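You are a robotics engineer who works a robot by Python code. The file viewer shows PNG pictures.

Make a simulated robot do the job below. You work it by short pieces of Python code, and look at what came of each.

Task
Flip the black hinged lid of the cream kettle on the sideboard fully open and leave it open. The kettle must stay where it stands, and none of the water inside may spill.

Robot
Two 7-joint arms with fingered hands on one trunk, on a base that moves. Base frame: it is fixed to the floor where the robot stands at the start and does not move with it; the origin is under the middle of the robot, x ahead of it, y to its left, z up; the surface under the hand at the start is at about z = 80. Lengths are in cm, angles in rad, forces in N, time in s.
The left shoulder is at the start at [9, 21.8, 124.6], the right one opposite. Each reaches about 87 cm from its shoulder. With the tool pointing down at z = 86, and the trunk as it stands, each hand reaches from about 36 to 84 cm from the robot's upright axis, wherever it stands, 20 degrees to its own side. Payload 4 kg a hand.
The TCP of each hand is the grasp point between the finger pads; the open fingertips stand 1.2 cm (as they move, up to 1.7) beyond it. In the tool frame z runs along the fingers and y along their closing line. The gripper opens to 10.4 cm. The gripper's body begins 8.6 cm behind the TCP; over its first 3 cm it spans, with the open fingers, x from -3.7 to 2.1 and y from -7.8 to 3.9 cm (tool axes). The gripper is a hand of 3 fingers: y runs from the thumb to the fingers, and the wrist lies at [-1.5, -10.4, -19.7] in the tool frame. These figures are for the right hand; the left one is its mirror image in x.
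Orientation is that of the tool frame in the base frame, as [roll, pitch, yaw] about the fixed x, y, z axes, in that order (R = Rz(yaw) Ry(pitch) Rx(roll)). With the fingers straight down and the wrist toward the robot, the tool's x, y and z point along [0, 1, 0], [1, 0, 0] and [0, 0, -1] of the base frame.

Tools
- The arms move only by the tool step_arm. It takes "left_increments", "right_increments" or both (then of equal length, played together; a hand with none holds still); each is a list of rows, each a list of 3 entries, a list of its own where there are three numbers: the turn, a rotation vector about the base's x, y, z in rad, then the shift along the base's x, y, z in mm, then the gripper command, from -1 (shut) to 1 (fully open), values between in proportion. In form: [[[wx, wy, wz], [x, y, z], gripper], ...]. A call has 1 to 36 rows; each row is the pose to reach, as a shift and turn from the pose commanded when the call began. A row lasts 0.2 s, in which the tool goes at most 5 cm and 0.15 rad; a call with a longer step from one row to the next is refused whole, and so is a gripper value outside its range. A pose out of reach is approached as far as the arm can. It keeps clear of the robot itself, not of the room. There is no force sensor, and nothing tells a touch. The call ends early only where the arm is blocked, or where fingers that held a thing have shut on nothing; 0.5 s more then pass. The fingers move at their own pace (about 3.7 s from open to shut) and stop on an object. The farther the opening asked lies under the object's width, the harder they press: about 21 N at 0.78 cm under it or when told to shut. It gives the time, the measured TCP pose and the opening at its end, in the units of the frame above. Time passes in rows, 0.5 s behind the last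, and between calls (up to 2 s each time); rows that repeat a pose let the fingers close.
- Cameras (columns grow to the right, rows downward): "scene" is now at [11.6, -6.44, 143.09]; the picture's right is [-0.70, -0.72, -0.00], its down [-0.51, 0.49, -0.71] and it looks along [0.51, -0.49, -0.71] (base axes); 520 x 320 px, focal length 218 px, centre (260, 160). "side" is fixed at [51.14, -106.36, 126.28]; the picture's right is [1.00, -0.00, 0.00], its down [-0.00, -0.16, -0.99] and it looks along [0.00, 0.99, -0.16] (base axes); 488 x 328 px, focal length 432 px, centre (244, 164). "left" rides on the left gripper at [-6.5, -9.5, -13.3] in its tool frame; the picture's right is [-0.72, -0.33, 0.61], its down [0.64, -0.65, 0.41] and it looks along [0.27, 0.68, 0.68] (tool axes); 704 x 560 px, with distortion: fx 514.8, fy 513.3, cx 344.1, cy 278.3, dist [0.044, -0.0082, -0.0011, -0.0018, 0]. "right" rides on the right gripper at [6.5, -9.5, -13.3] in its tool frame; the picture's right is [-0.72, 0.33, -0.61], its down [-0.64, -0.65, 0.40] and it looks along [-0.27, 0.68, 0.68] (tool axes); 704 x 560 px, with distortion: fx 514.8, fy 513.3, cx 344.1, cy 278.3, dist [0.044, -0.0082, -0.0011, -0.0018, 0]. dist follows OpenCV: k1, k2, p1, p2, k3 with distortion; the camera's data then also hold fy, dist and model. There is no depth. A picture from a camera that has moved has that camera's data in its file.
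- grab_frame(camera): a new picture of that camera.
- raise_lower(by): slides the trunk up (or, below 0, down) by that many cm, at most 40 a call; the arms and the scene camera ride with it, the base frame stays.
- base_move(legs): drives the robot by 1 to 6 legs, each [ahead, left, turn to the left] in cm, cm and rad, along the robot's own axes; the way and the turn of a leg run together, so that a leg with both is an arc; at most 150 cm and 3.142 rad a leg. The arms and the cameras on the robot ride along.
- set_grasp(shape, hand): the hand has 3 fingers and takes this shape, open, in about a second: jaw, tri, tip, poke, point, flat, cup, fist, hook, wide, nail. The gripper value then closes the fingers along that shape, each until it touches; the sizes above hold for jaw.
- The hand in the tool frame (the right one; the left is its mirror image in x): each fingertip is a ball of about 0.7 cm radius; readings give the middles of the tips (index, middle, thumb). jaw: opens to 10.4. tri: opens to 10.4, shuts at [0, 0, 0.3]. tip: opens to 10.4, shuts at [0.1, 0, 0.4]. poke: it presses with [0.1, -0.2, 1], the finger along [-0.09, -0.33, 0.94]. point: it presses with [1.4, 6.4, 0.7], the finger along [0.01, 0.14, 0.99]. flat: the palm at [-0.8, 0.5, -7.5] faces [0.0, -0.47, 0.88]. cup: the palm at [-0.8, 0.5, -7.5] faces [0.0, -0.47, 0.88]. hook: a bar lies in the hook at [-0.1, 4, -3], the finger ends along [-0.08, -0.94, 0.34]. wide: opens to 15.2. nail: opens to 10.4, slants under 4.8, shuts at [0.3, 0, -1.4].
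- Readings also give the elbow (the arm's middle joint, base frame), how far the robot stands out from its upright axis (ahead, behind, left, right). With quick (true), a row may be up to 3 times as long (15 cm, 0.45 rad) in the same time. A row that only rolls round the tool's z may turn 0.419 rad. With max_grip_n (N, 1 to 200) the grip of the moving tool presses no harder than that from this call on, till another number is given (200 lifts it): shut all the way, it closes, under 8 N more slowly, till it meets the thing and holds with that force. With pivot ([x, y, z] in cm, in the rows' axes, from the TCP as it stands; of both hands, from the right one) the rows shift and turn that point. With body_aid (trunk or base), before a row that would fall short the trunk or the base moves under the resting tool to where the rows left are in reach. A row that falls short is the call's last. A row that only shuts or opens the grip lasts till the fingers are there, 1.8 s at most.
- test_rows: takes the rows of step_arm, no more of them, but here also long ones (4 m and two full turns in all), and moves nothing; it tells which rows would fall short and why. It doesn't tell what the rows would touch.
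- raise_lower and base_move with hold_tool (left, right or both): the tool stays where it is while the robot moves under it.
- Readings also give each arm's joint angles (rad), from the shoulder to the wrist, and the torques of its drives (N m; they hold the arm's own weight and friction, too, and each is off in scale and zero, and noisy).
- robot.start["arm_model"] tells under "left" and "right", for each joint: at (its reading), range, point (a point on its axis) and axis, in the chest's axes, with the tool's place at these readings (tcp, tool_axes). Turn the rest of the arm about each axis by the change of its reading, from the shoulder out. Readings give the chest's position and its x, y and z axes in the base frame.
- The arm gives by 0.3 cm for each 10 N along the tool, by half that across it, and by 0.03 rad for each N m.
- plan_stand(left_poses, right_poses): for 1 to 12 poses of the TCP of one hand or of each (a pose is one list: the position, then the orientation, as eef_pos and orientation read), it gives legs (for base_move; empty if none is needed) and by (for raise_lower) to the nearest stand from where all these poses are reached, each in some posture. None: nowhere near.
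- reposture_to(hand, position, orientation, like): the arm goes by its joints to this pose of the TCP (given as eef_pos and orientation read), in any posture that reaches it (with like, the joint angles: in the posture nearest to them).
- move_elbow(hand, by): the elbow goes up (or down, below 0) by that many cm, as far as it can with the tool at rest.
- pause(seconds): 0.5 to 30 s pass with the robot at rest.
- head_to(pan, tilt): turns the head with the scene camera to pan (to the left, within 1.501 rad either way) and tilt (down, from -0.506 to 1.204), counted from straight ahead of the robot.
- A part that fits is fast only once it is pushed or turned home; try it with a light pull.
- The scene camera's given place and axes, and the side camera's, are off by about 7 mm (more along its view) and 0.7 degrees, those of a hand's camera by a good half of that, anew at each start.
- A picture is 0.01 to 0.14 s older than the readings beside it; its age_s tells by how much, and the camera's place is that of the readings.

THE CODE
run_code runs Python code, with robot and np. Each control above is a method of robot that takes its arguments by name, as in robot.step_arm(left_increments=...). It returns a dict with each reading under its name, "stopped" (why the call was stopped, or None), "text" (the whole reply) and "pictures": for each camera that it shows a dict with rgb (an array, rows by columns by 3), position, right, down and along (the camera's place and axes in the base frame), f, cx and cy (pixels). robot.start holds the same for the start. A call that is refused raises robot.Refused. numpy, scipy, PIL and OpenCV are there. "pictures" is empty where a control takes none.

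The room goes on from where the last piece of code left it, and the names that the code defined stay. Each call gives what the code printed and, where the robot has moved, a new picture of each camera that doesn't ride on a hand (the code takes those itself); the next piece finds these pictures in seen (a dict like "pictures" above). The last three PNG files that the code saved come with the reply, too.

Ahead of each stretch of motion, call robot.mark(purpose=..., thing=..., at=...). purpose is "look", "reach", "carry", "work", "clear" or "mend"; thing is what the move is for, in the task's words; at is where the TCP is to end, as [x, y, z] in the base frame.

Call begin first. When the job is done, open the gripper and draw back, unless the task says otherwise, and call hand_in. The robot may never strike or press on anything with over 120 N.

Request:
begin()

```text
The code runs in /workdir/runs/start0.
time_s: 0.0
left_eef_pos: [59.26, -10.48, 131.07]
left_orientation: [-3.139, -0.002, 1.572]
left_finger_gap: 10.37
left_shape: jaw
left_fingertips: [[-0.55, 5.85, 0.26], [1.02, 5.95, 0.39], [-0.04, -5.92, 0.2]]
left_joint angles: [1.731, 0.168, -0.503, 1.182, 0.667, -2.005, 0.923]
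left_joint torques: [16.88, 6.48, 3.83, 2.34, -0.43, 0.48, -0.12]
left_elbow: [39.87, 14.27, 130.33]
right_eef_pos: [40.4, -46.0, 122.96]
right_orientation: [-3.14, -0.003, 1.573]
right_finger_gap: 10.35
right_shape: jaw
right_fingertips: [[0.57, 5.78, 0.29], [-1.12, 5.88, 0.41], [0.0, -5.91, 0.15]]
right_joint angles: [0.037, 1.391, 0.803, 2.014, 1.508, -1.801, 0.326]
right_joint torques: [6.12, 13.05, 4.61, -0.48, -0.16, 0.71, 0.04]
right_elbow: [9.57, -54.37, 118.9]
trunk travel left (down, up): [-63.8, 30.2]
robot x, y, heading: [0.22, 0.3, 0.0]
stands out: [66.9, 30.5, 31.2, 61.3]
chest position: [0.26, -0.19, 122.33]
chest axes: [[1.0, 0.0, -0.0022], [0.0, 1.0, 0.0025], [0.0022, -0.0025, 1.0]]
head pan, tilt: [-0.77, 0.78]
at 0 s; pictures: scene, side
```

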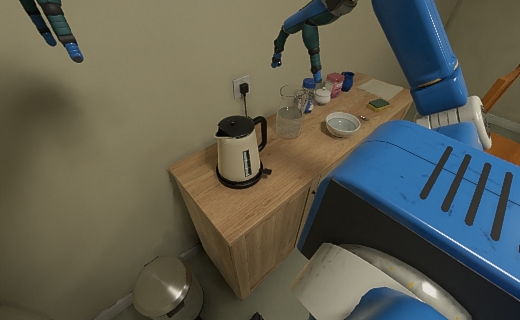

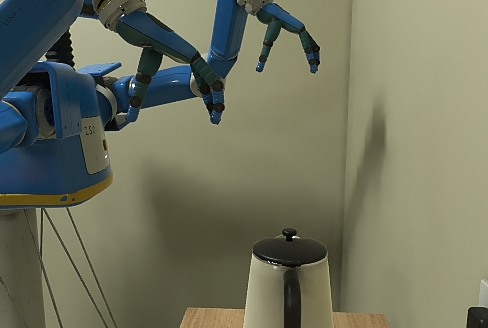

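```python
from PIL import Image
import cv2
S=robot.start
print(S.keys())
P=S['pictures']
for k,v in P.items():
    print(k,{a:b for a,b in v.items() if a!='rgb'})
def crop(p,box,s,name):
    im=Image.fromarray(np.asarray(p['rgb']).astype(np.uint8)).crop(box)
    im.resize((im.width*s,im.height*s),Image.BICUBIC).save(name)
crop(P['scene'],(190,90,300,200),8,'a.png')
crop(P['side'],(230,210,350,328),8,'b.png')
l=robot.grab_frame(camera='left'); r=robot.grab_frame(camera='right')
L0=l['pictures']['left'];R0=r['pictures']['right']
print({a:b for a,b in L0.items() if a!='rgb'});print({a:b for a,b in R0.items() if a!='rgb'})
Image.fromarray(np.hstack([L0['rgb'],R0['rgb']]).astype(np.uint8)).save('c.png')
print(S['arm_model'])
```

```text
dict_keys(['stopped', 'text', 'time_s', 'left_eef_pos', 'left_orientation', 'left_finger_gap', 'left_shape', 'left_fingertips', 'left_joint angles', 'left_joint torques', 'left_elbow', 'right_eef_pos', 'right_orientation', 'right_finger_gap', 'right_shape', 'right_fingertips', 'right_joint angles', 'right_joint torques', 'right_elbow', 'trunk travel left (down, up)', 'robot x, y, heading', 'stands out', 'chest position', 'chest axes', 'head pan, tilt', 'pictures', 'arm_model'])
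scene {'position': array([ 11.6 ,  -6.44, 143.09]), 'right': array([-6.96e-01, -7.18e-01, -3.00e-04]), 'down': array([-0.5062,  0.491 , -0.709 ]), 'along': array([ 0.5092, -0.4933, -0.7052]), 'f': 217.5, 'cx': 260.0, 'cy': 160.0, 'age_s': 0.015}
right {'position': array([ 31.05, -39.57, 136.1 ]), 'right': array([ 0.3292, -0.7198,  0.6113]), 'down': array([-0.6525, -0.6413, -0.4038]), 'along': array([ 0.6826, -0.2659, -0.6807]), 'f': 514.8, 'cx': 344.1, 'cy': 278.3, 'fy': 513.3, 'dist': array([ 0.044 , -0.0082, -0.0011, -0.0018,  0.    ]), 'model': 'radial', 'age_s': 0.014}
left {'position': array([ 49.87, -17.02, 144.6 ]), 'right': array([-0.3267, -0.7182, -0.6145]), 'down': array([-0.6531,  0.6415, -0.4024]), 'along': array([ 0.6832,  0.2699, -0.6786]), 'f': 514.8, 'cx': 344.1, 'cy': 278.3, 'fy': 513.3, 'dist': array([ 0.044 , -0.0082, -0.0011, -0.0018,  0.    ]), 'model': 'radial', 'age_s': 0.014}
side {'position': array([  51.14, -106.36,  126.28]), 'right': array([ 1.e+00, -5.e-04,  0.e+00]), 'down': array([-1.000e-04, -1.636e-01, -9.865e-01]), 'along': array([ 5.000e-04,  9.865e-01, -1.636e-01]), 'f': 431.5, 'cx': 244.0, 'cy': 164.0, 'age_s': 0.03}
{'position': array([ 49.87, -17.02, 144.6 ]), 'right': array([-0.3267, -0.7182, -0.6145]), 'down': array([-0.6531,  0.6415, -0.4024]), 'along': array([ 0.6832,  0.2699, -0.6786]), 'f': 514.8, 'cx': 344.1, 'cy': 278.3, 'fy': 513.3, 'dist': array([ 0.044 , -0.0082, -0.0011, -0.0018,  0.    ]), 'model': 'radial', 'age_s': 0.014}
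{'position': array([ 31.05, -39.57, 136.1 ]), 'right': array([ 0.3292, -0.7198,  0.6113]), 'down': array([-0.6525, -0.6413, -0.4038]), 'along': array([ 0.6826, -0.2659, -0.6807]), 'f': 514.8, 'cx': 344.1, 'cy': 278.3, 'fy': 513.3, 'dist': array([ 0.044 , -0.0082, -0.0011, -0.0018,  0.    ]), 'model': 'radial', 'age_s': 0.014}
{'left': {'at': [1.73206, 0.1679, -0.50335, 1.18194, 0.66637, -2.00608, 0.92258], 'range': [[-1.15192, 2.96706], [-0.40143, 2.56563], [-2.56563, 2.56563], [0.03491, 2.51327], [-2.86234, 2.86234], [-2.00713, 2.00713], [-3.00197, 3.00197]], 'point': [[6.73, 15.81, 0.06], [8.76, 22.11, 2.34], [18.15, 20.45, 3.46], [39.45, 14.46, 8.08], [44.25, 7.41, 14.49], [48.2, -8.26, 29.06], [51.52, -8.28, 24.68]], 'axis': [[0.0007, -0.9561, -0.2931], [-0.1627, -0.2893, 0.9433], [-0.9782, 0.1726, -0.1157], [-0.0349, -0.6853, -0.7275], [-0.1813, 0.7202, -0.6697], [-0.6349, -0.6058, -0.4795], [-0.6046, 0.0031, 0.7965]], 'slides': [False, False, False, False, False, False, False], 'tcp': [58.71, -9.85, 9.38], 'tool_axes': [[-0.0001, 1.0, -0.004], [1.0, 0.0001, 0.0035], [0.0035, -0.004, -1.0]]}, 'right': {'at': [0.03718, 1.39155, 0.80355, 2.01359, 1.50796, -1.80188, 0.32568], 'range': [[-1.15192, 2.96706], [-0.40143, 2.56563], [-2.56563, 2.56563], [0.03491, 2.51327], [-2.86234, 2.86234], [-2.00713, 2.00713], [-3.00197, 3.00197]], 'point': [[6.73, -15.19, 0.14], [6.8, -22.19, 0.16], [6.97, -31.64, -1.53], [9.37, -54.05, -3.25], [16.38, -53.65, 4.78], [29.36, -46.82, 20.85], [32.68, -46.83, 16.47]], 'axis': [[-0.0007, -0.9546, 0.2979], [-0.9992, -0.0111, -0.0377], [0.0175, -0.9843, -0.1755], [-0.7437, -0.1302, 0.6557], [0.5963, 0.3141, 0.7387], [0.2548, -0.9467, 0.1969], [0.6044, -0.003, -0.7967]], 'slides': [False, False, False, False, False, False, False], 'tcp': [39.87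, -45.38, 1.16], 'tool_axes': [[0.0001, 1.0, -0.0037], [1.0, 0.0, 0.0032], [0.0032, -0.0037, -1.0]]}}
at 0 s; pictures: a.png, b.png, c.png
```

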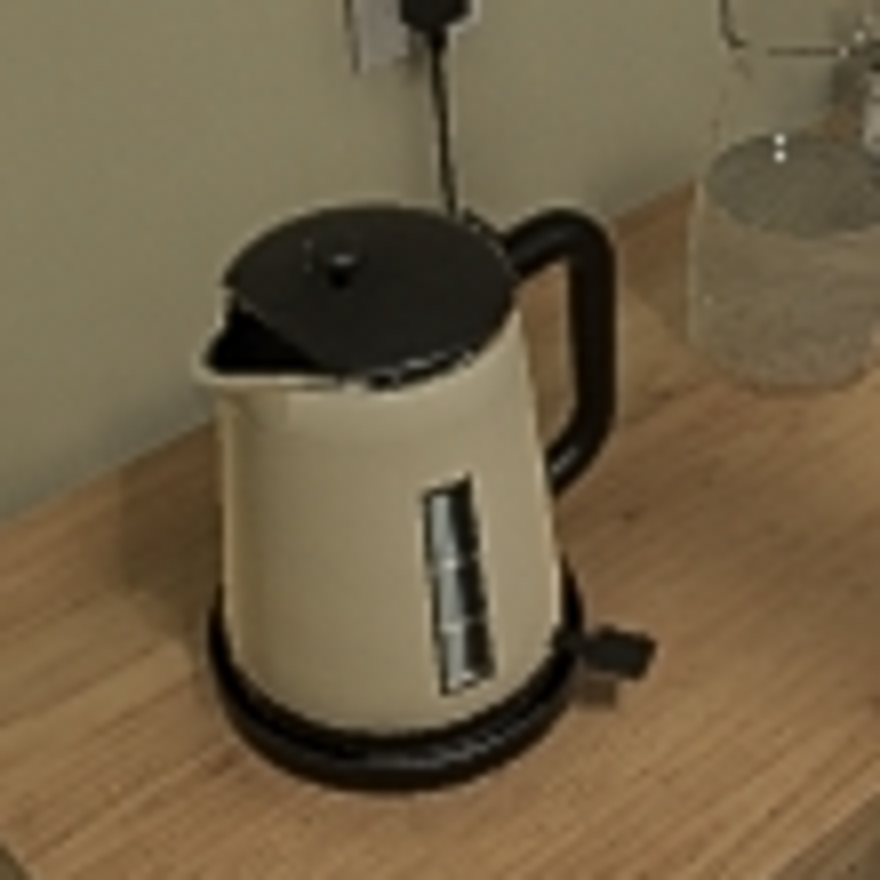

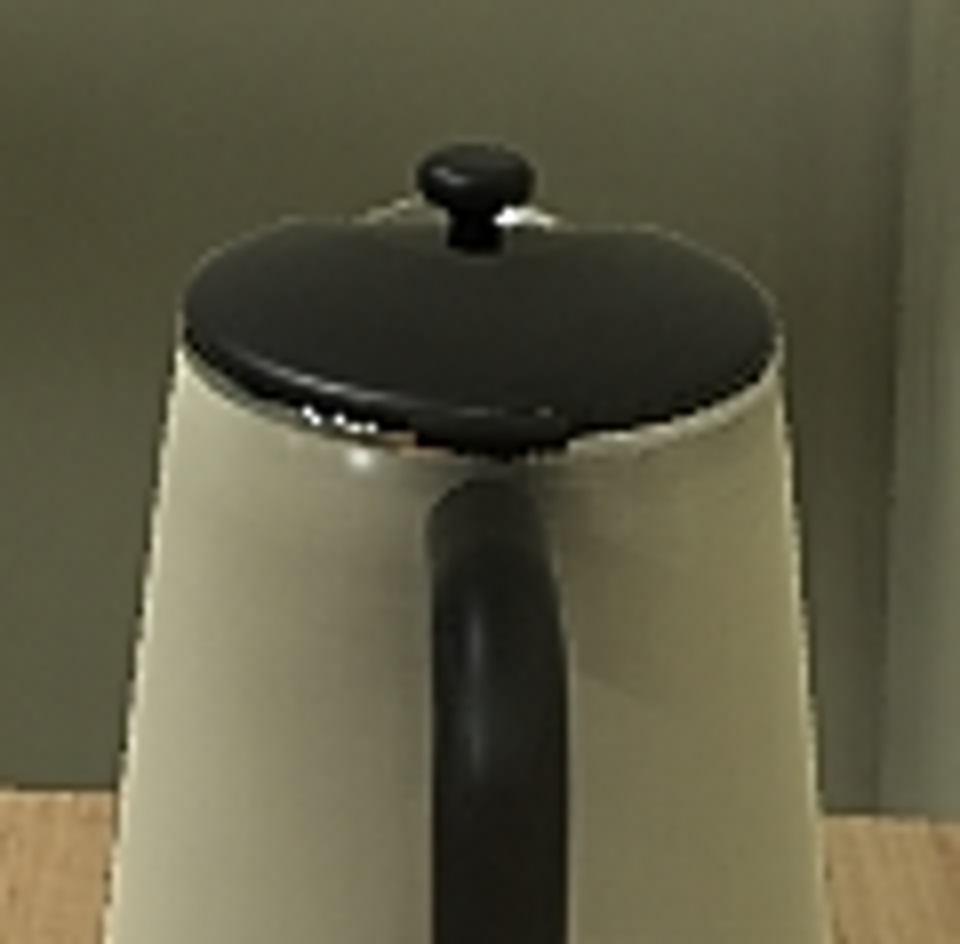

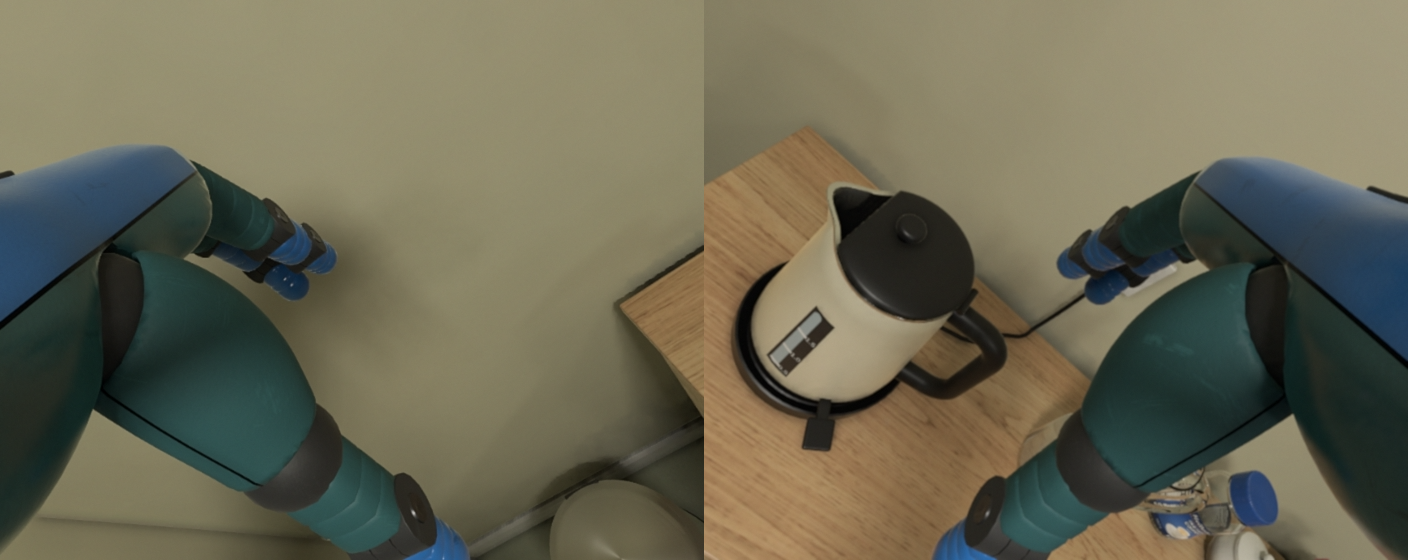

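```python
def crop(p,box,s,name,g=1.0):
    a=np.asarray(p['rgb']).astype(float)/255
    im=Image.fromarray((255*a**g).astype(np.uint8)).crop(box)
    im.resize((im.width*s,im.height*s),Image.BICUBIC).save(name)
crop(R0,(110,170,320,380),5,'a.png',0.6)
crop(P['scene'],(205,105,275,150),14,'b.png',0.6)
crop(P['side'],(245,220,335,285),11,'c.png',0.6)
def ray(p,uv):
    u,v=uv
    if 'dist' in p:
        K=np.array([[p['f'],0,p['cx']],[0,p['fy'],p['cy']],[0,0,1]])
        x,y=cv2.undistortPoints(np.array([[[u,v]]],float),K,np.array(p['dist']))[0,0]
    else:
        x,y=(u-p['cx'])/p['f'],(v-p['cy'])/p['f']
    d=np.array(p['along'])+x*np.array(p['right'])+y*np.array(p['down'])
    return np.array(p['position']),d/np.linalg.norm(d)
def proj(p,X):
    X=np.atleast_2d(X)-np.array(p['position'])
    c=np.stack([X@p['right'],X@p['down'],X@p['along']],1)
    K=np.array([[p['f'],0,p['cx']],[0,p.get('fy',p['f']),p['cy']],[0,0,1]])
    return cv2.projectPoints(c.astype(float),np.zeros(3),np.zeros(3),K,np.array(p.get('dist',np.zeros(5)),float))[0][:,0]
def tri(obs):
    A=np.zeros((3,3));b=np.zeros(3)
    for p,uv in obs:
        o,d=ray(p,uv);M=np.eye(3)-np.outer(d,d);A+=M;b+=M@o
    X=np.linalg.solve(A,b)
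    return X,[np.round(proj(p,X)[0]-uv,1) for p,uv in obs]
def onz(p,uv,z):
    o,d=ray(p,uv);return o+d*(z-o[2])/d[2]
print('knob',tri([(R0,(208,228)),(P['side'],(289.5,232)),(P['scene'],(232.3,122))]))
print('hinge',tri([(R0,(260,307)),(P['side'],(291.5,264.5))]))
print('spout',tri([(R0,(126,184)),(P['scene'],(214.3,136))]))
```

```text
knob (array([ 58.20309546, -39.80931066, 103.73347183]), [array([ 0.1, -6.8]), array([-1.8,  2.6]), array([ 0.6, -0.6])])
hinge (array([ 57.45810908, -47.52002826, 101.44815951]), [array([ 4.3, -6.9]), array([-3.8,  2.8])])
spout (array([ 58.76655523, -33.1318445 , 100.84921539]), [array([ 2.5, -6.3]), array([1.4, 1.2])])
at 0 s; pictures: a.png, b.png, c.png
```

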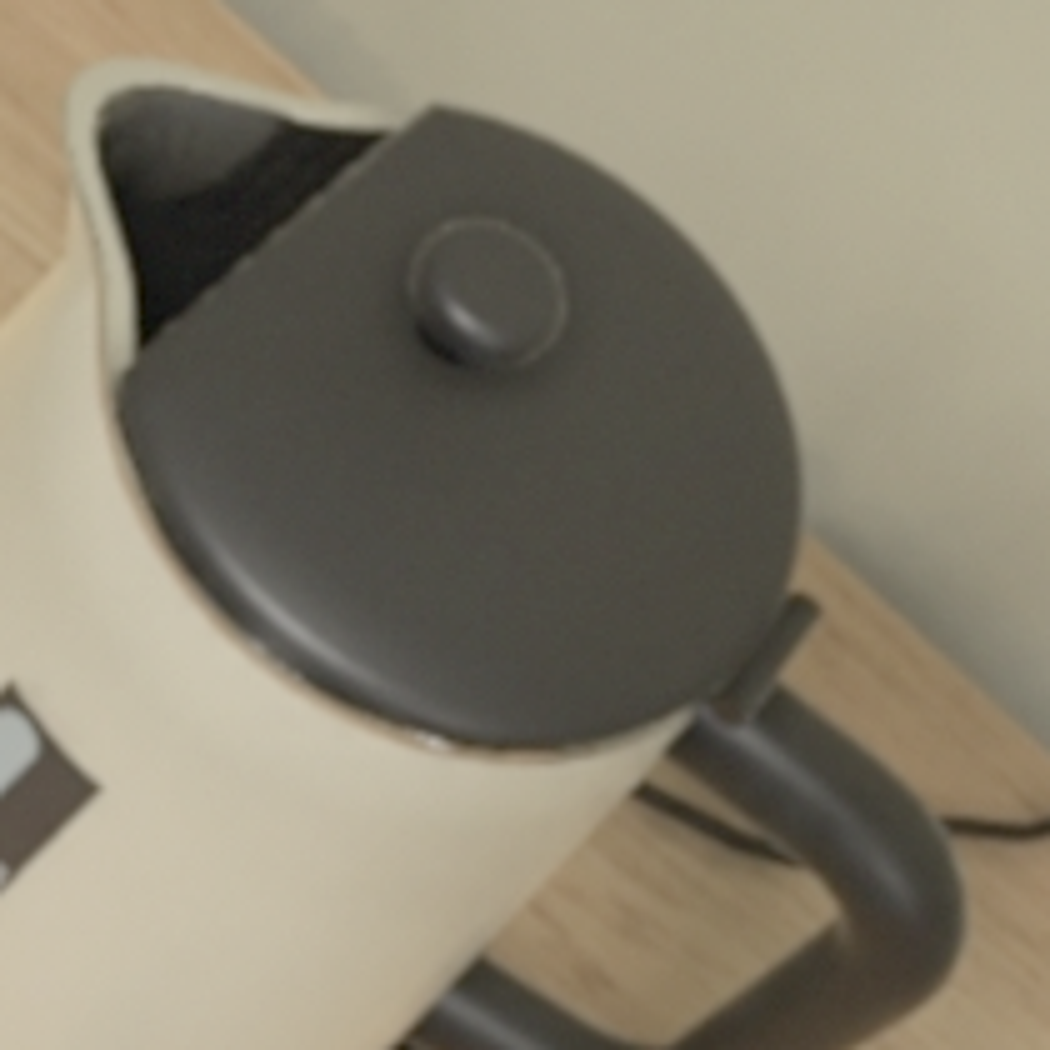

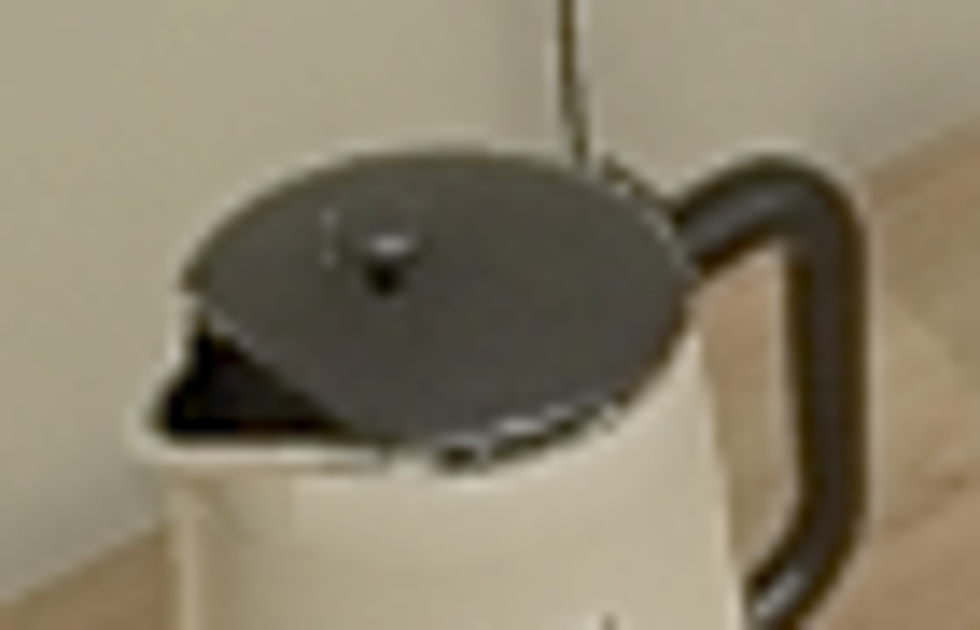

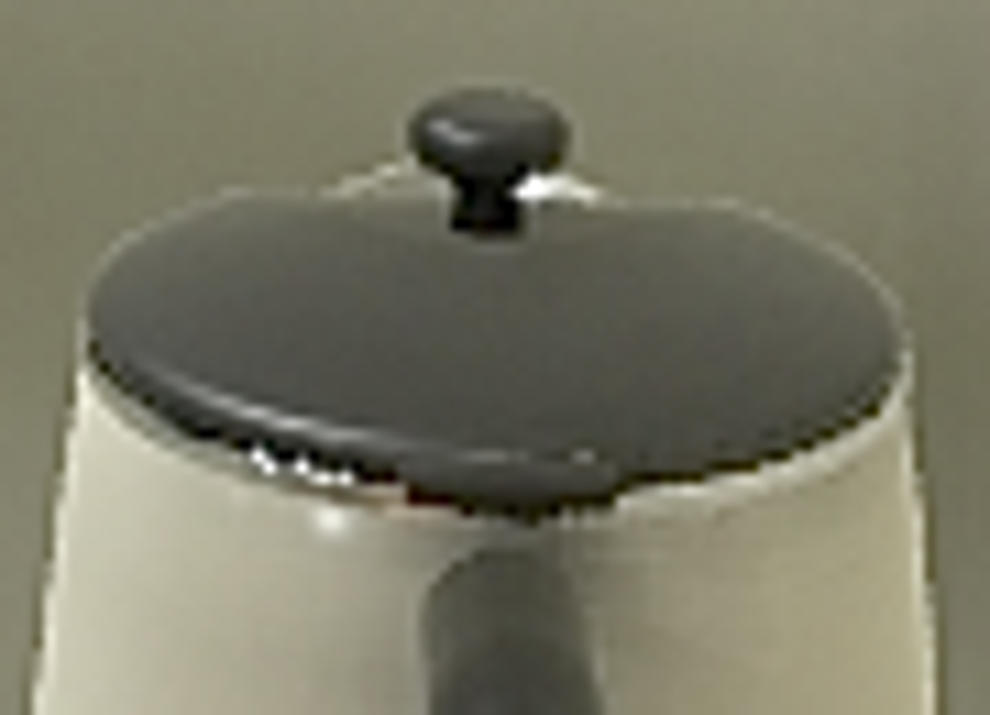

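```python
from scipy.spatial.transform import Rotation as Rot
from PIL import ImageDraw
def pose(rd,h): return np.array(rd[h+'_eef_pos']),Rot.from_euler('xyz',rd[h+'_orientation']).as_matrix()
def tips(rd,h):
    p,R=pose(rd,h);return p+np.array(rd[h+'_fingertips'])@R.T
def cropm(p,box,s,pts=None,g=0.7,rad=None):
    a=np.asarray(p['rgb']).astype(float)/255
    im=Image.fromarray((255*a**g).astype(np.uint8)).crop(box)
    im=im.resize((im.width*s,im.height*s),Image.BICUBIC)
    if pts is not None:
        d=ImageDraw.Draw(im)
        for X,uv in zip(np.atleast_2d(pts),proj(p,pts)):
            x,y=(uv[0]+0.5-box[0])*s,(uv[1]+0.5-box[1])*s
            d.ellipse([x-1.5,y-1.5,x+1.5,y+1.5],fill='red')
            if rad:
                r=rad*p['f']/((X-p['position'])@p['along'])*s
                d.ellipse([x-r,y-r,x+r,y+r],outline='red')
    return im
T=np.vstack([tips(S,'right'),tips(S,'left')]);print(T)
cropm(P['side'],(115,40,335,135),6,T,rad=.7).save('a.png')
cropm(P['scene'],(30,15,340,95),5,T,rad=.7).save('b.png')
cropm(R0,(335,220,445,320),8,T[:2],rad=.7).save('c.png')
print(proj(P['side'],T),proj(P['scene'],T),proj(R0,T[:3]))
```

```text
[[ 46.1782587  -45.41637015 122.66250618]
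 [ 46.28179061 -47.10577802 122.53727761]
 [ 34.48978202 -46.01260245 122.8194134 ]
 [ 65.10996337 -11.02240752 130.79373442]
 [ 65.20773584  -9.45203132 130.66661585]
 [ 53.33955336 -10.52675693 130.88526953]]
[[208.51767867 118.50308667]
 [208.29135563 120.15675401]
 [124.22091891 117.63121324]
 [308.37558705  71.28379424]
 [307.75147897  72.21978375]
 [253.89934159  70.96343491]] [[276.65934644  65.94558713]
 [281.10122028  64.39704929]
 [319.73247719  80.38277696]
 [ 66.59774667  42.53895691]
 [ 56.39936837  45.25383073]
 [ 81.82738801  61.18642491]] [[367.94572278 261.31139256]
 [395.20084424 287.08761195]
 [250.26320052 565.95684607]]
at 0 s; pictures: a.png, b.png, c.png
```

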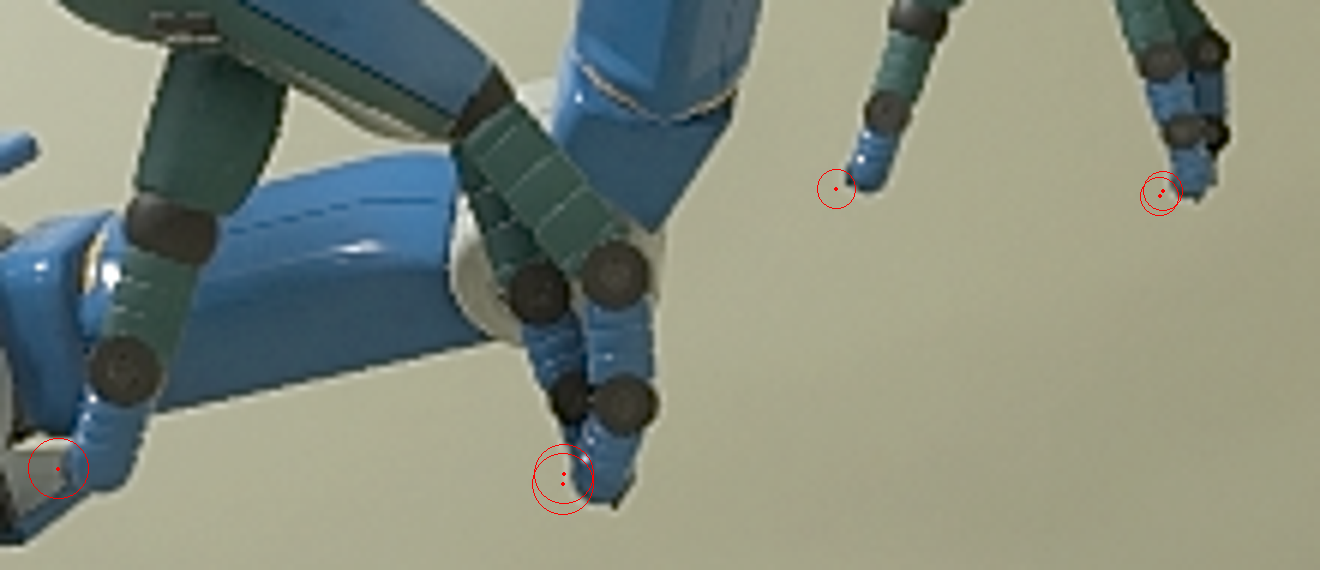

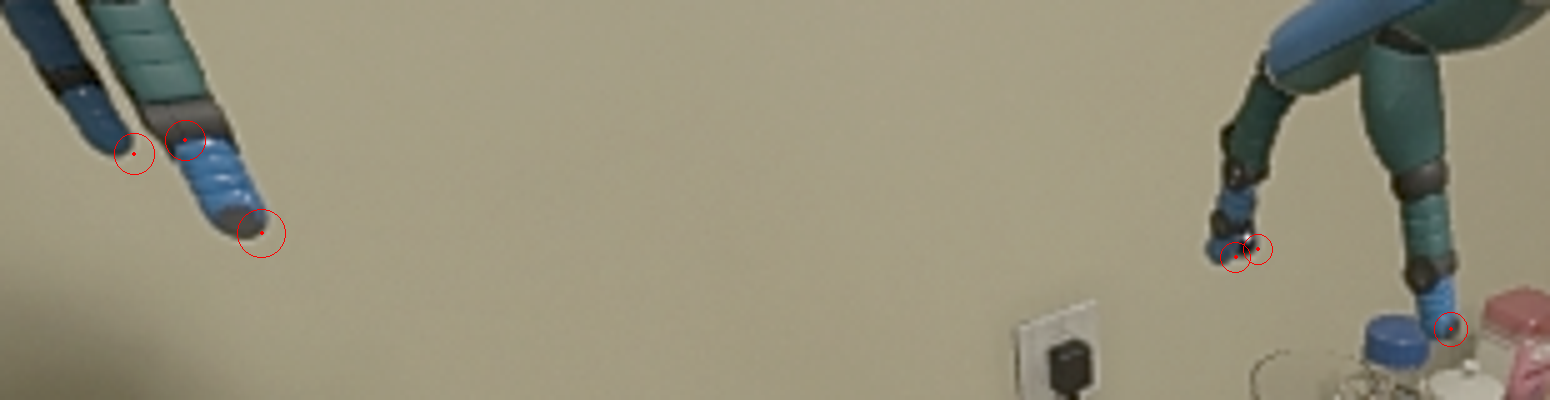

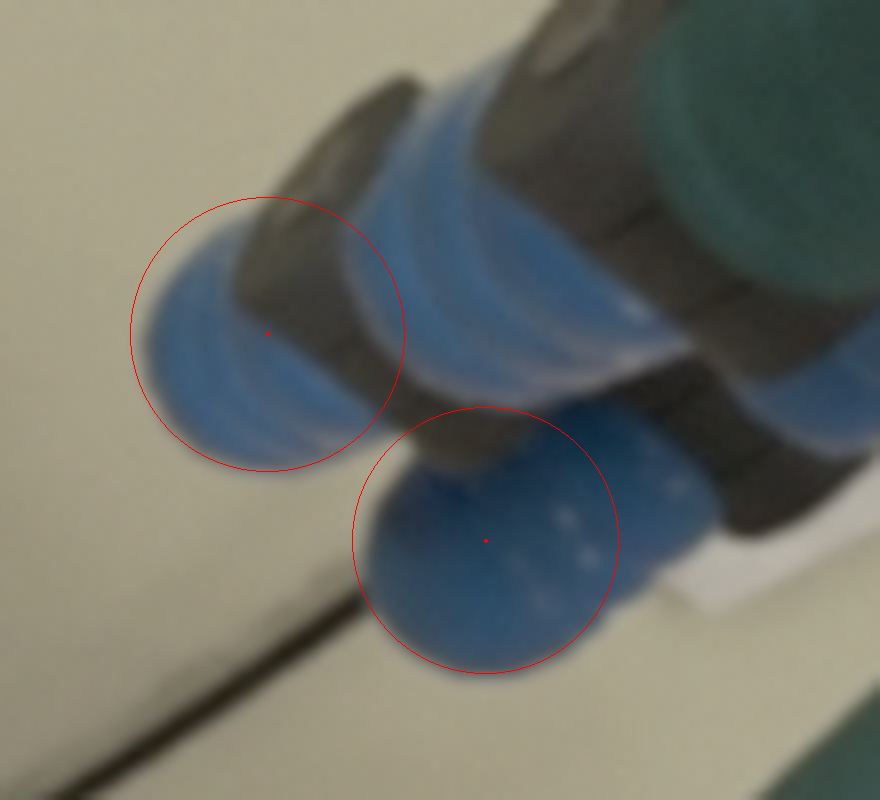

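```python
from scipy.optimize import least_squares
def adj(p,c):
    M=np.stack([p['right'],p['down'],p['along']],1)
    M2=M@Rot.from_rotvec(c[3:]).as_matrix()
    q=dict(p);q['position']=np.array(p['position'])+M@c[:3];q['right'],q['down'],q['along']=M2.T
    return q
known=[('side',P['side'],T[2],(131.0,116.7)),('side',P['side'],T[1],(214.8,118.5)),('side',P['side'],T[5],(259,68.2)),('side',P['side'],T[3],(313,69.2)),
('scene',P['scene'],T[5],(77.5,57.1)),('scene',P['scene'],T[4],(51.9,41.5)),('scene',P['scene'],T[0],(273.7,64.5)),('scene',P['scene'],T[2],(317.5,79.1)),
('right',R0,T[0],(368.9,262.4)),('right',R0,T[1],(396,288.5))]
feat=[('right',R0,'knob',(207.1,228.1),.7),('right',R0,'cf',(196.9,190.3),1.5),('right',R0,'cn',(133.9,246.1),2),('right',R0,'hf',(271.1,290.1),1),('right',R0,'hn',(255.5,311.9),1),
('side',P['side'],'knob',(289,231.6),.5),('side',P['side'],'hn',(281.3,263.4),.7),('side',P['side'],'hf',(300.6,263.6),.7),('side',P['side'],'cn',(266.3,237),2),('side',P['side'],'cf',(311.3,238.3),2),
('scene',P['scene'],'knob',(231.3,121.1),.7),('scene',P['scene'],'cf',(217.7,124.7),1),('scene',P['scene'],'hf',(248.1,116.3),1)]
def model(m):
    H=m[:3];a=m[3];ax=np.array([np.cos(a),np.sin(a),0]);fw=np.array([-np.sin(a),np.cos(a),0]);z=np.array([0,0,1.])
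    return dict(H=H,ax=ax,fw=fw,knob=H+fw*m[4]+z*m[5],hf=H+ax*m[6],hn=H-ax*m[6],cf=H+fw*m[7]+ax*m[8]+z*m[9],cn=H+fw*m[7]-ax*m[8]+z*m[9])
def unpack(x): return dict(side=x[:6],scene=x[6:12],right=x[12:18]),x[18:]
def res(x):
    C,m=unpack(x);M=model(m);r=[]
    for k,s in(('side',1),('scene',1),('right',.55)):
        r+=list(C[k]/np.array([.45,.45,.7,.008,.008,.008])/s)
    for k,p,X,uv in known: r+=list((proj(adj(p,C[k]),X)[0]-uv)/(2 if k=='right' else .8))
    for k,p,n,uv,s in feat: r+=list((proj(adj(p,C[k]),M[n])[0]-uv)/s)
    return np.array(r)
x0=np.r_[np.zeros(18),57.5,-47.5,101.4,0,7.7,2.3,1.5,10,4,0.3]
def fit():
    global C,m,M,sol
    sol=least_squares(res,x0);C,m=unpack(sol.x);M=model(m)
    sd=np.sqrt(np.diag(np.linalg.inv(sol.jac.T@sol.jac)))
    np.set_printoptions(precision=3,suppress=True,linewidth=150)
    print(C);print(m,sd[18:]);print(M);print(sol.fun)
fit()
```

```text
{'side': array([-0.337, -0.164, -0.401, -0.007, -0.008,  0.001]), 'scene': array([ 0.195,  0.375,  0.06 ,  0.001,  0.009, -0.003]), 'right': array([-0.018, -0.046, -0.259,  0.001, -0.002,  0.001])}
[ 57.175 -47.293 101.54   -0.046   7.427   2.267   1.401  10.259   4.05    0.116] [0.144 0.126 0.156 0.01  0.094 0.096 0.052 0.129 0.109 0.163]
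{'H': array([ 57.175, -47.293, 101.54 ]), 'ax': array([ 0.999, -0.046,  0.   ]), 'fw': array([0.046, 0.999, 0.   ]), 'knob': array([ 57.515, -39.874, 103.807]), 'hf': array([ 58.574, -47.357, 101.54 ]), 'hn': array([ 55.775, -47.229, 101.54 ]), 'cf': array([ 61.69 , -37.23 , 101.656]), 'cn': array([ 53.599, -36.859, 101.656])}
[-0.749 -0.365 -0.573 -0.901 -1.009  0.141  0.434  0.834  0.085  0.133  1.106 -0.398 -0.072 -0.187 -0.673  0.116 -0.539  0.31   0.011 -0.634 -0.49
  0.078 -0.245  0.771  0.277 -0.267 -0.234  0.359 -0.157  0.055  0.641  0.153 -0.562  0.025  0.195  0.232  0.132 -0.117 -0.031 -0.39  -0.283 -0.011
  0.41  -0.499 -0.148  0.476 -0.204  0.241 -0.175  0.337  0.329 -0.397  0.395 -0.166 -1.211  0.575  0.372  0.302  0.956 -0.336  0.143 -0.376 -0.262
  0.04 ]
at 0 s; pictures: none, as the robot has not moved
```

```python
def Rg(th):
    R=np.stack([M['fw'],M['ax'],[0,0,-1]],1)
    return Rot.from_rotvec(M['ax']*th).as_matrix()@R
kt=np.array([-0.22,0.05,-0.05])  # knob centre in tool frame
def arc(phi,th):
    K=M['H']+Rot.from_rotvec(M['ax']*phi).apply(M['knob']-M['H'])
    R=Rg(th);return K-R@kt,R
def row(p0,R0_,p,R,g): return [Rot.from_matrix(R@R0_.T).as_rotvec().tolist(),((p-p0)*10).tolist(),float(g)]
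p0,Rr=pose(S,'right')
for th0 in (0,-15):
    rows=[row(p0,Rr,*arc(np.radians(a),np.radians(a+th0)),0) for a in range(0,126,10)]
    t=robot.test_rows(right_increments=rows);print(th0,t['text'])
sc=adj(P['scene'],C['scene'])
for n,uv in dict(jugbase=(288,131),bowl=(342,128),corner=(168,168),front=(230,243),back=(355,72)).items(): print(n,onz(sc,uv,80))
cropm(P['scene'],(200,60,380,200),6).save('a.png')
```

```text
0 right hand would fall short: row 13 (row 13: the arm is stretched; short by 1.2 cm and 0.122 rad; the last pose is in reach with the trunk moved by -5.0 cm; with body_aid the robot looks for a place from which the rows are in reach)
right fingertips at the last pose, as now bent (base frame): [[62.5, -53.2, 107.8], [62.7, -52.3, 106.4], [50.9, -52.5, 107.3]]
-15 right hand would fall short: row 13 (row 13: the arm is stretched; short by 0.8 cm and 0.087 rad; the last pose is in reach with the trunk moved by -5.0 cm; with body_aid the robot looks for a place from which the rows are in reach)
right fingertips at the last pose, as now bent (base frame): [[62.5, -53.0, 107.8], [62.7, -52.4, 106.2], [50.9, -52.4, 107.2]]
jugbase [ 60.946 -74.219  80.   ]
bowl [ 44.416 -94.945  80.   ]
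corner [ 78.065 -21.796  80.   ]
front [ 37.42  -20.264  80.   ]
back [  72.588 -159.717   80.   ]
at 0 s; pictures: scene, side, a.png
```

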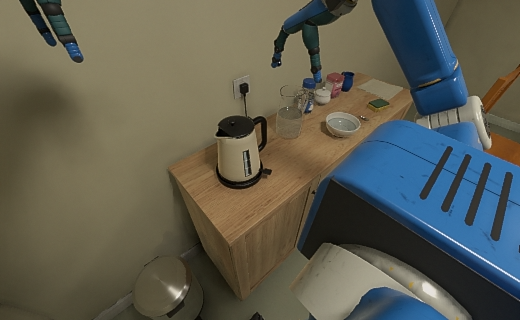

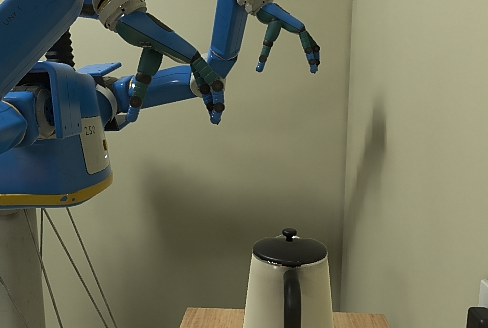

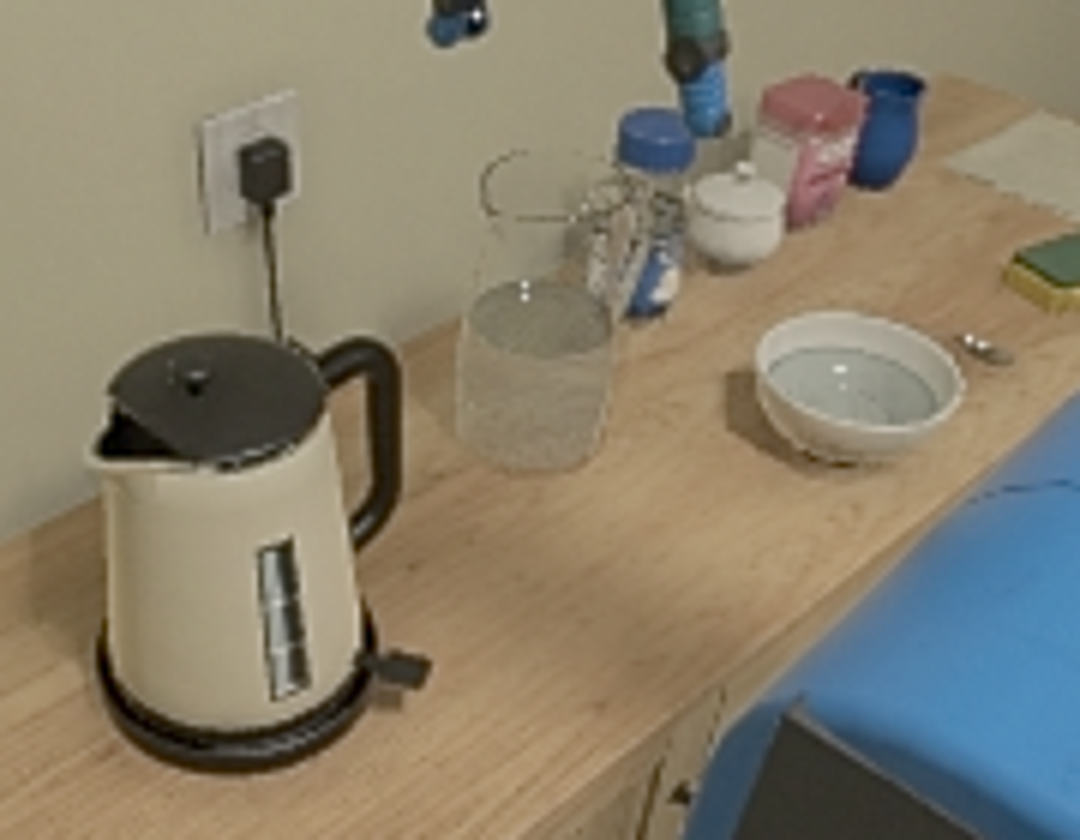

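```python
o,d=ray(sc,(291.3,90.5));print('jug top',o+d*((-74.2-o[1])/d[1]))
th0=np.radians(-17)
pg,Rgr=arc(0,th0)
pp=pg-Rgr[:,2]*4.0
c1=p0+np.array([8,4,-1]);c2=pp-Rgr[:,2]*7
rv=Rot.from_matrix(Rgr@Rr.T).as_rotvec()
rows=[];N=12
for i in range(1,N+1):
    u=i/N;s=0.5*u+0.5*(3*u*u-2*u**3)
    p=(1-s)**3*p0+3*s*(1-s)**2*c1+3*s*s*(1-s)*c2+s**3*pp
    rows.append(row(p0,Rr,p,Rot.from_rotvec(rv*s).as_matrix()@Rr,1-1.1*u))
print(robot.test_rows(right_increments=rows)['text'])
robot.mark(purpose='reach',thing='black hinged lid of the kettle (its knob)',at=pg.tolist())
r1=robot.step_arm(right_increments=rows);print(r1['text'],pp)
cmd=(pp,Rgr)
f=robot.grab_frame(camera='right');R1=f['pictures']['right']
S1=robot.grab_frame(camera='side')['pictures']['side']
T1=tips(r1,'right')
pts=np.array([M[k] for k in('knob','hf','hn','cf','cn')])
cropm(adj(R1,C['right']),(0,0,704,560),2,np.vstack([pts,T1])).save('a.png')
cropm(adj(S1,C['side']),(235,160,345,280),8,np.vstack([pts,T1]),rad=.7).save('b.png')
```

```text
jug top [ 61.776 -74.2   100.242]
every row is in reach
right fingertips at the last pose, as now bent (base frame): [[63.2, -38.2, 107.2], [63.3, -39.8, 107.6], [51.5, -38.2, 107.4]]
time_s: 3.1
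left_eef_pos: [59.29, -10.46, 131.08]
left_orientation: [-3.139, -0.002, 1.572]
left_finger_gap: 10.37
left_shape: jaw
left_fingertips: [[-0.55, 5.85, 0.26], [1.02, 5.95, 0.39], [-0.04, -5.92, 0.2]]
left_joint angles: [1.735, 0.166, -0.504, 1.18, 0.667, -2.007, 0.923]
left_joint torques: [17.12, 6.89, 4.37, 2.36, -0.43, 0.46, -0.07]
left_elbow: [39.49, 13.93, 130.26]
right_eef_pos: [57.52, -38.32, 107.35]
right_orientation: [3.14, 0.298, 1.521]
right_finger_gap: 4.62
right_shape: jaw
right_fingertips: [[0.66, 2.96, 0.36], [-1.07, 3.01, 0.46], [0.03, -3.26, 0.28]]
right_joint angles: [-0.771, 2.442, 0.56, 1.864, 1.335, -0.737, 0.97]
right_joint torques: [12.43, 2.52, 5.56, -3.61, -0.46, 0.23, 0.02]
right_elbow: [20.42, -43.77, 141.84]
right joints allow a turn about the tool's z of: [0.873, -1.396]
trunk travel left (down, up): [-63.8, 30.2]
robot x, y, heading: [0.22, 0.3, 0.0]
stands out: [66.9, 30.5, 31.3, 52.0]
chest position: [0.32, -0.17, 122.29]
chest axes: [[1.0, 0.0, -0.0028], [0.0, 1.0, 0.0018], [0.0028, -0.0018, 1.0]]
head pan, tilt: [-0.77, 0.78] [ 57.528 -38.508 107.52 ]
at 3 s; pictures: scene, side, a.png, b.png
```

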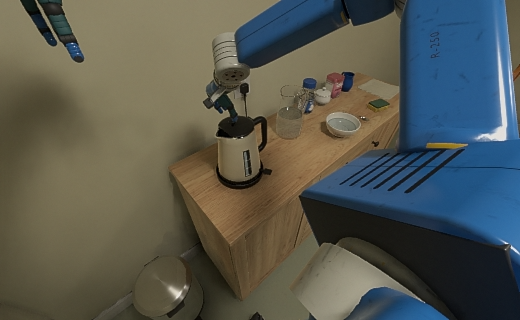

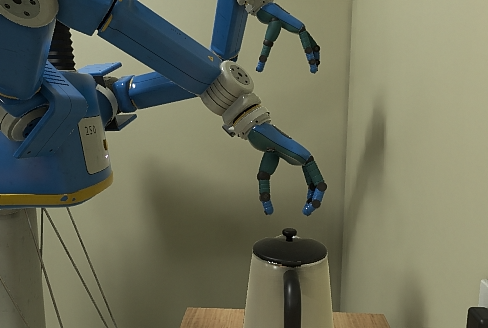

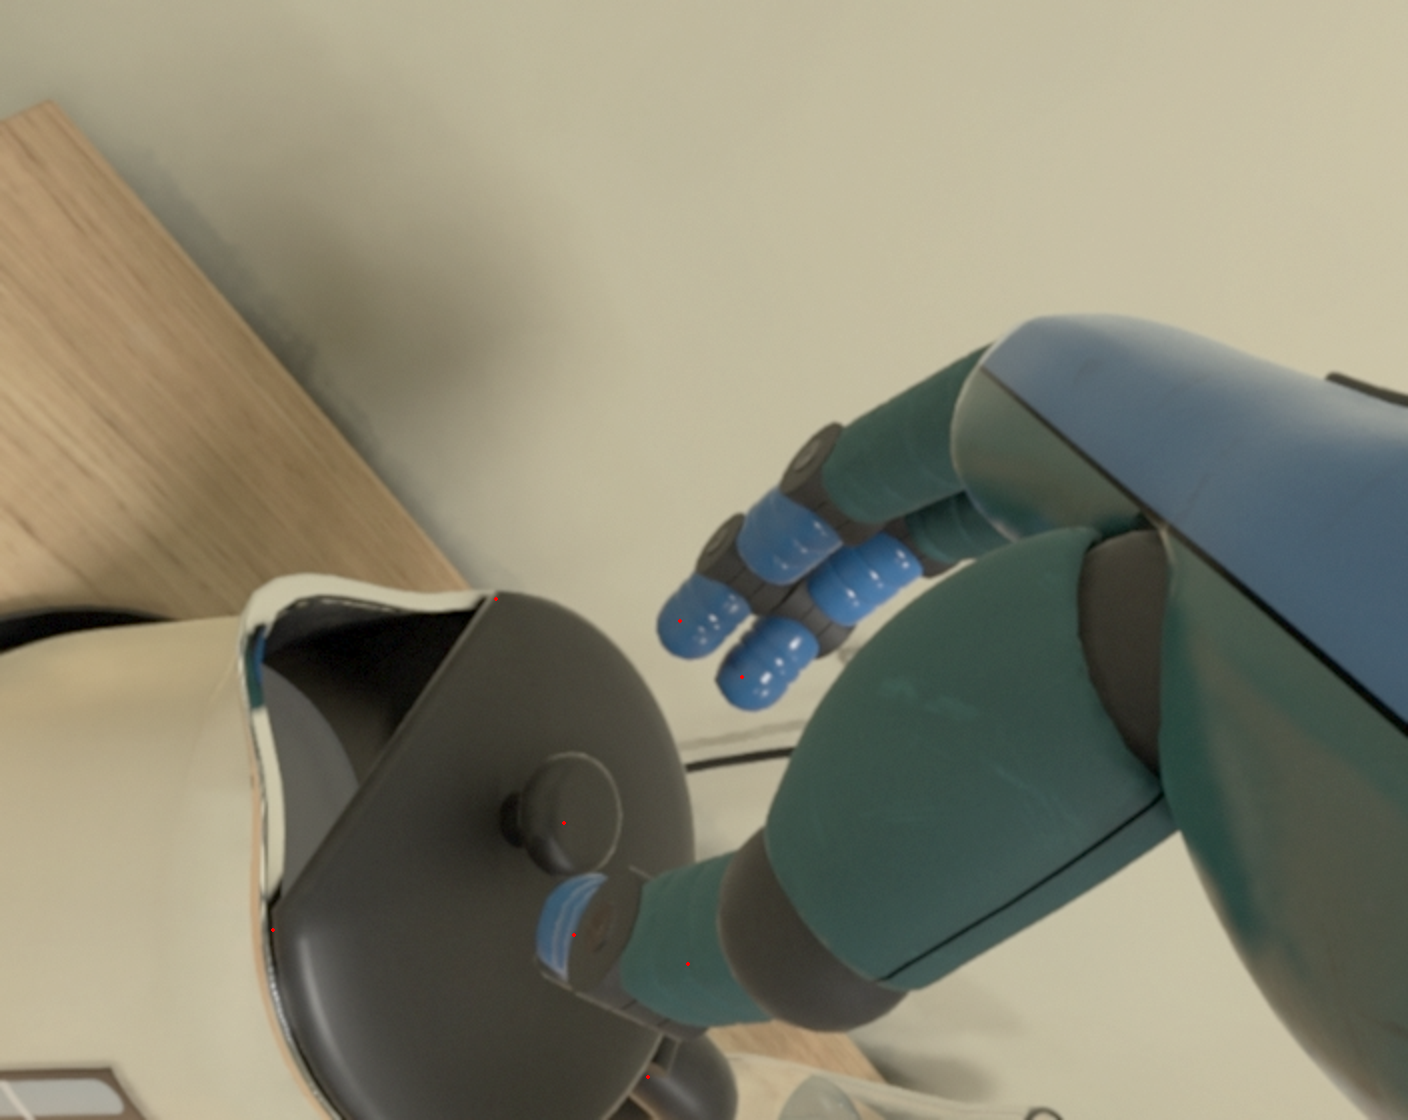

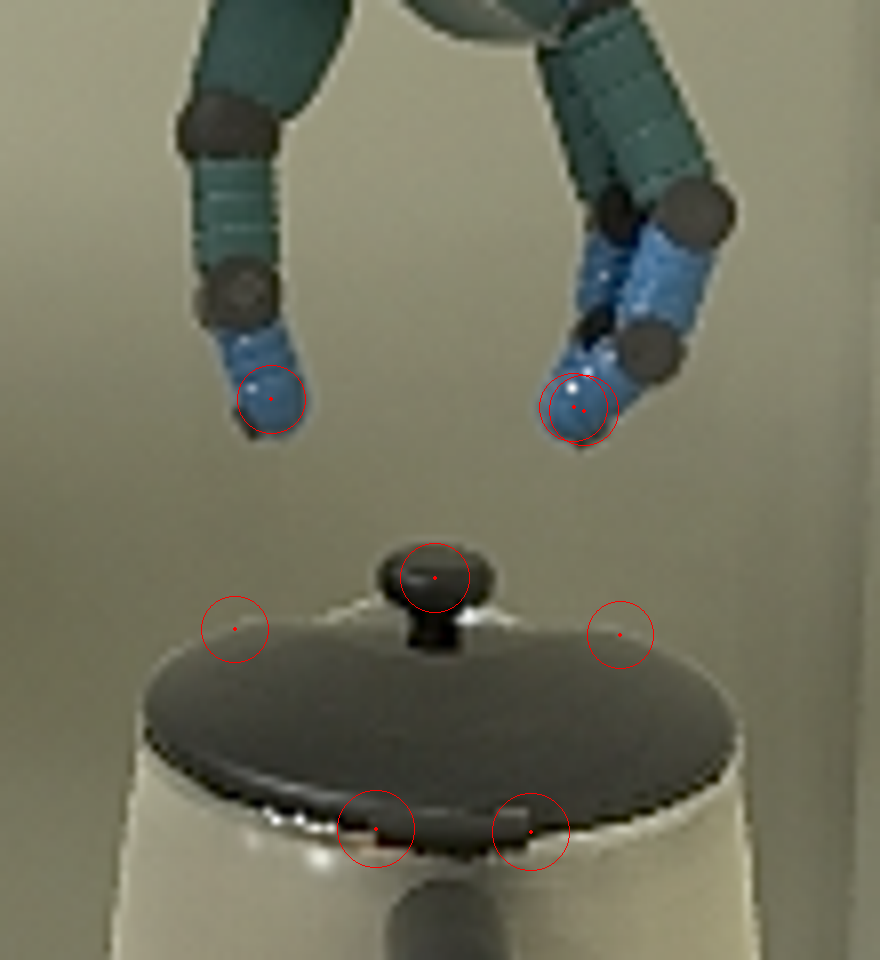

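```python
print(f.get('right_eef_pos'),f.get('right_orientation'),f.get('right_fingertips'))
T1=tips(f,'right') if 'right_eef_pos' in f else T1
known+=[('right',R1,T1[0],(690/2-.5,625/2-.5)),('right',R1,T1[1],(750/2-.5,678/2-.5)),
('side',S1,T1[2],(235+273/8-.5,160+402/8-.5)),('side',S1,T1[1],(235+582/8-.5,160+409/8-.5))]
feat+=[('right',R1,'knob',(571/2-.5,814/2-.5),1),('right',R1,'cf',(497/2-.5,593/2-.5),3),('right',R1,'cn',(275/2-.5,912/2-.5),6),('right',R1,'hn',(662/2-.5,1066/2-.5),3)]
fit()
pg,Rgr=arc(0,th0)
rows=[row(*cmd,*arc(np.radians(a),np.radians(a)+th0),0) for a in range(0,121,5)]
print(robot.test_rows(right_increments=rows)['text'])
```

```text
None None None
{'side': array([-0.353, -0.216, -0.371, -0.008, -0.008, -0.   ]), 'scene': array([ 0.239,  0.359,  0.098,  0.001,  0.007, -0.003]), 'right': array([-0.21 , -0.056, -0.565,  0.002,  0.002,  0.005])}
[ 57.219 -47.215 101.559  -0.05    7.476   2.263   1.391  10.364   4.069   0.038] [0.091 0.099 0.092 0.009 0.074 0.086 0.049 0.1   0.085 0.141]
{'H': array([ 57.219, -47.215, 101.559]), 'ax': array([ 0.999, -0.05 ,  0.   ]), 'fw': array([0.05 , 0.999, 0.   ]), 'knob': array([ 57.595, -39.749, 103.821]), 'hf': array([ 58.608, -47.285, 101.559]), 'hn': array([ 55.83 , -47.145, 101.559]), 'cf': array([ 61.804, -37.069, 101.597]), 'cn': array([ 53.676, -36.66 , 101.597])}
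[-0.785 -0.48  -0.53  -0.959 -0.942 -0.052  0.531  0.798  0.14   0.102  0.924 -0.416 -0.849 -0.228 -1.468  0.38   0.416  1.238 -0.142 -0.684 -0.569
  0.205 -0.253  0.796  0.29  -0.128 -0.224  0.384 -0.004  0.102  0.839  0.06  -0.318 -0.07   1.201  0.703  0.938  0.114 -0.896 -0.768 -0.709 -0.445
 -0.515 -0.202  0.071  0.574  0.407 -0.566 -0.622  0.118  0.27  -0.616  0.05   0.546  0.281 -0.06   0.221  0.081  0.431 -0.547  0.271 -0.233 -1.131
  0.62   0.517  0.421  0.51  -0.347 -0.283 -0.19  -0.301  0.006 -0.422  0.282  0.231  0.035  0.425  0.401 -1.327  0.481]
right hand would fall short: row 12, 13, 14, 15, 16, 17, 18, 19, 20, 21, 22, 23, 24, 25 (row 12: joint 1, 5 at its end (1 is at the shoulder); short by 0.8 cm and 0.087 rad; the last pose is in reach with the trunk moved by -5.0 cm; with body_aid the robot looks for a place from which the rows are in reach)
right fingertips at the last pose, as now bent (base frame): [[59.8, -52.7, 107.9], [59.8, -52.3, 106.3], [53.6, -52.3, 107.3]]
at 3 s; pictures: scene, side
```

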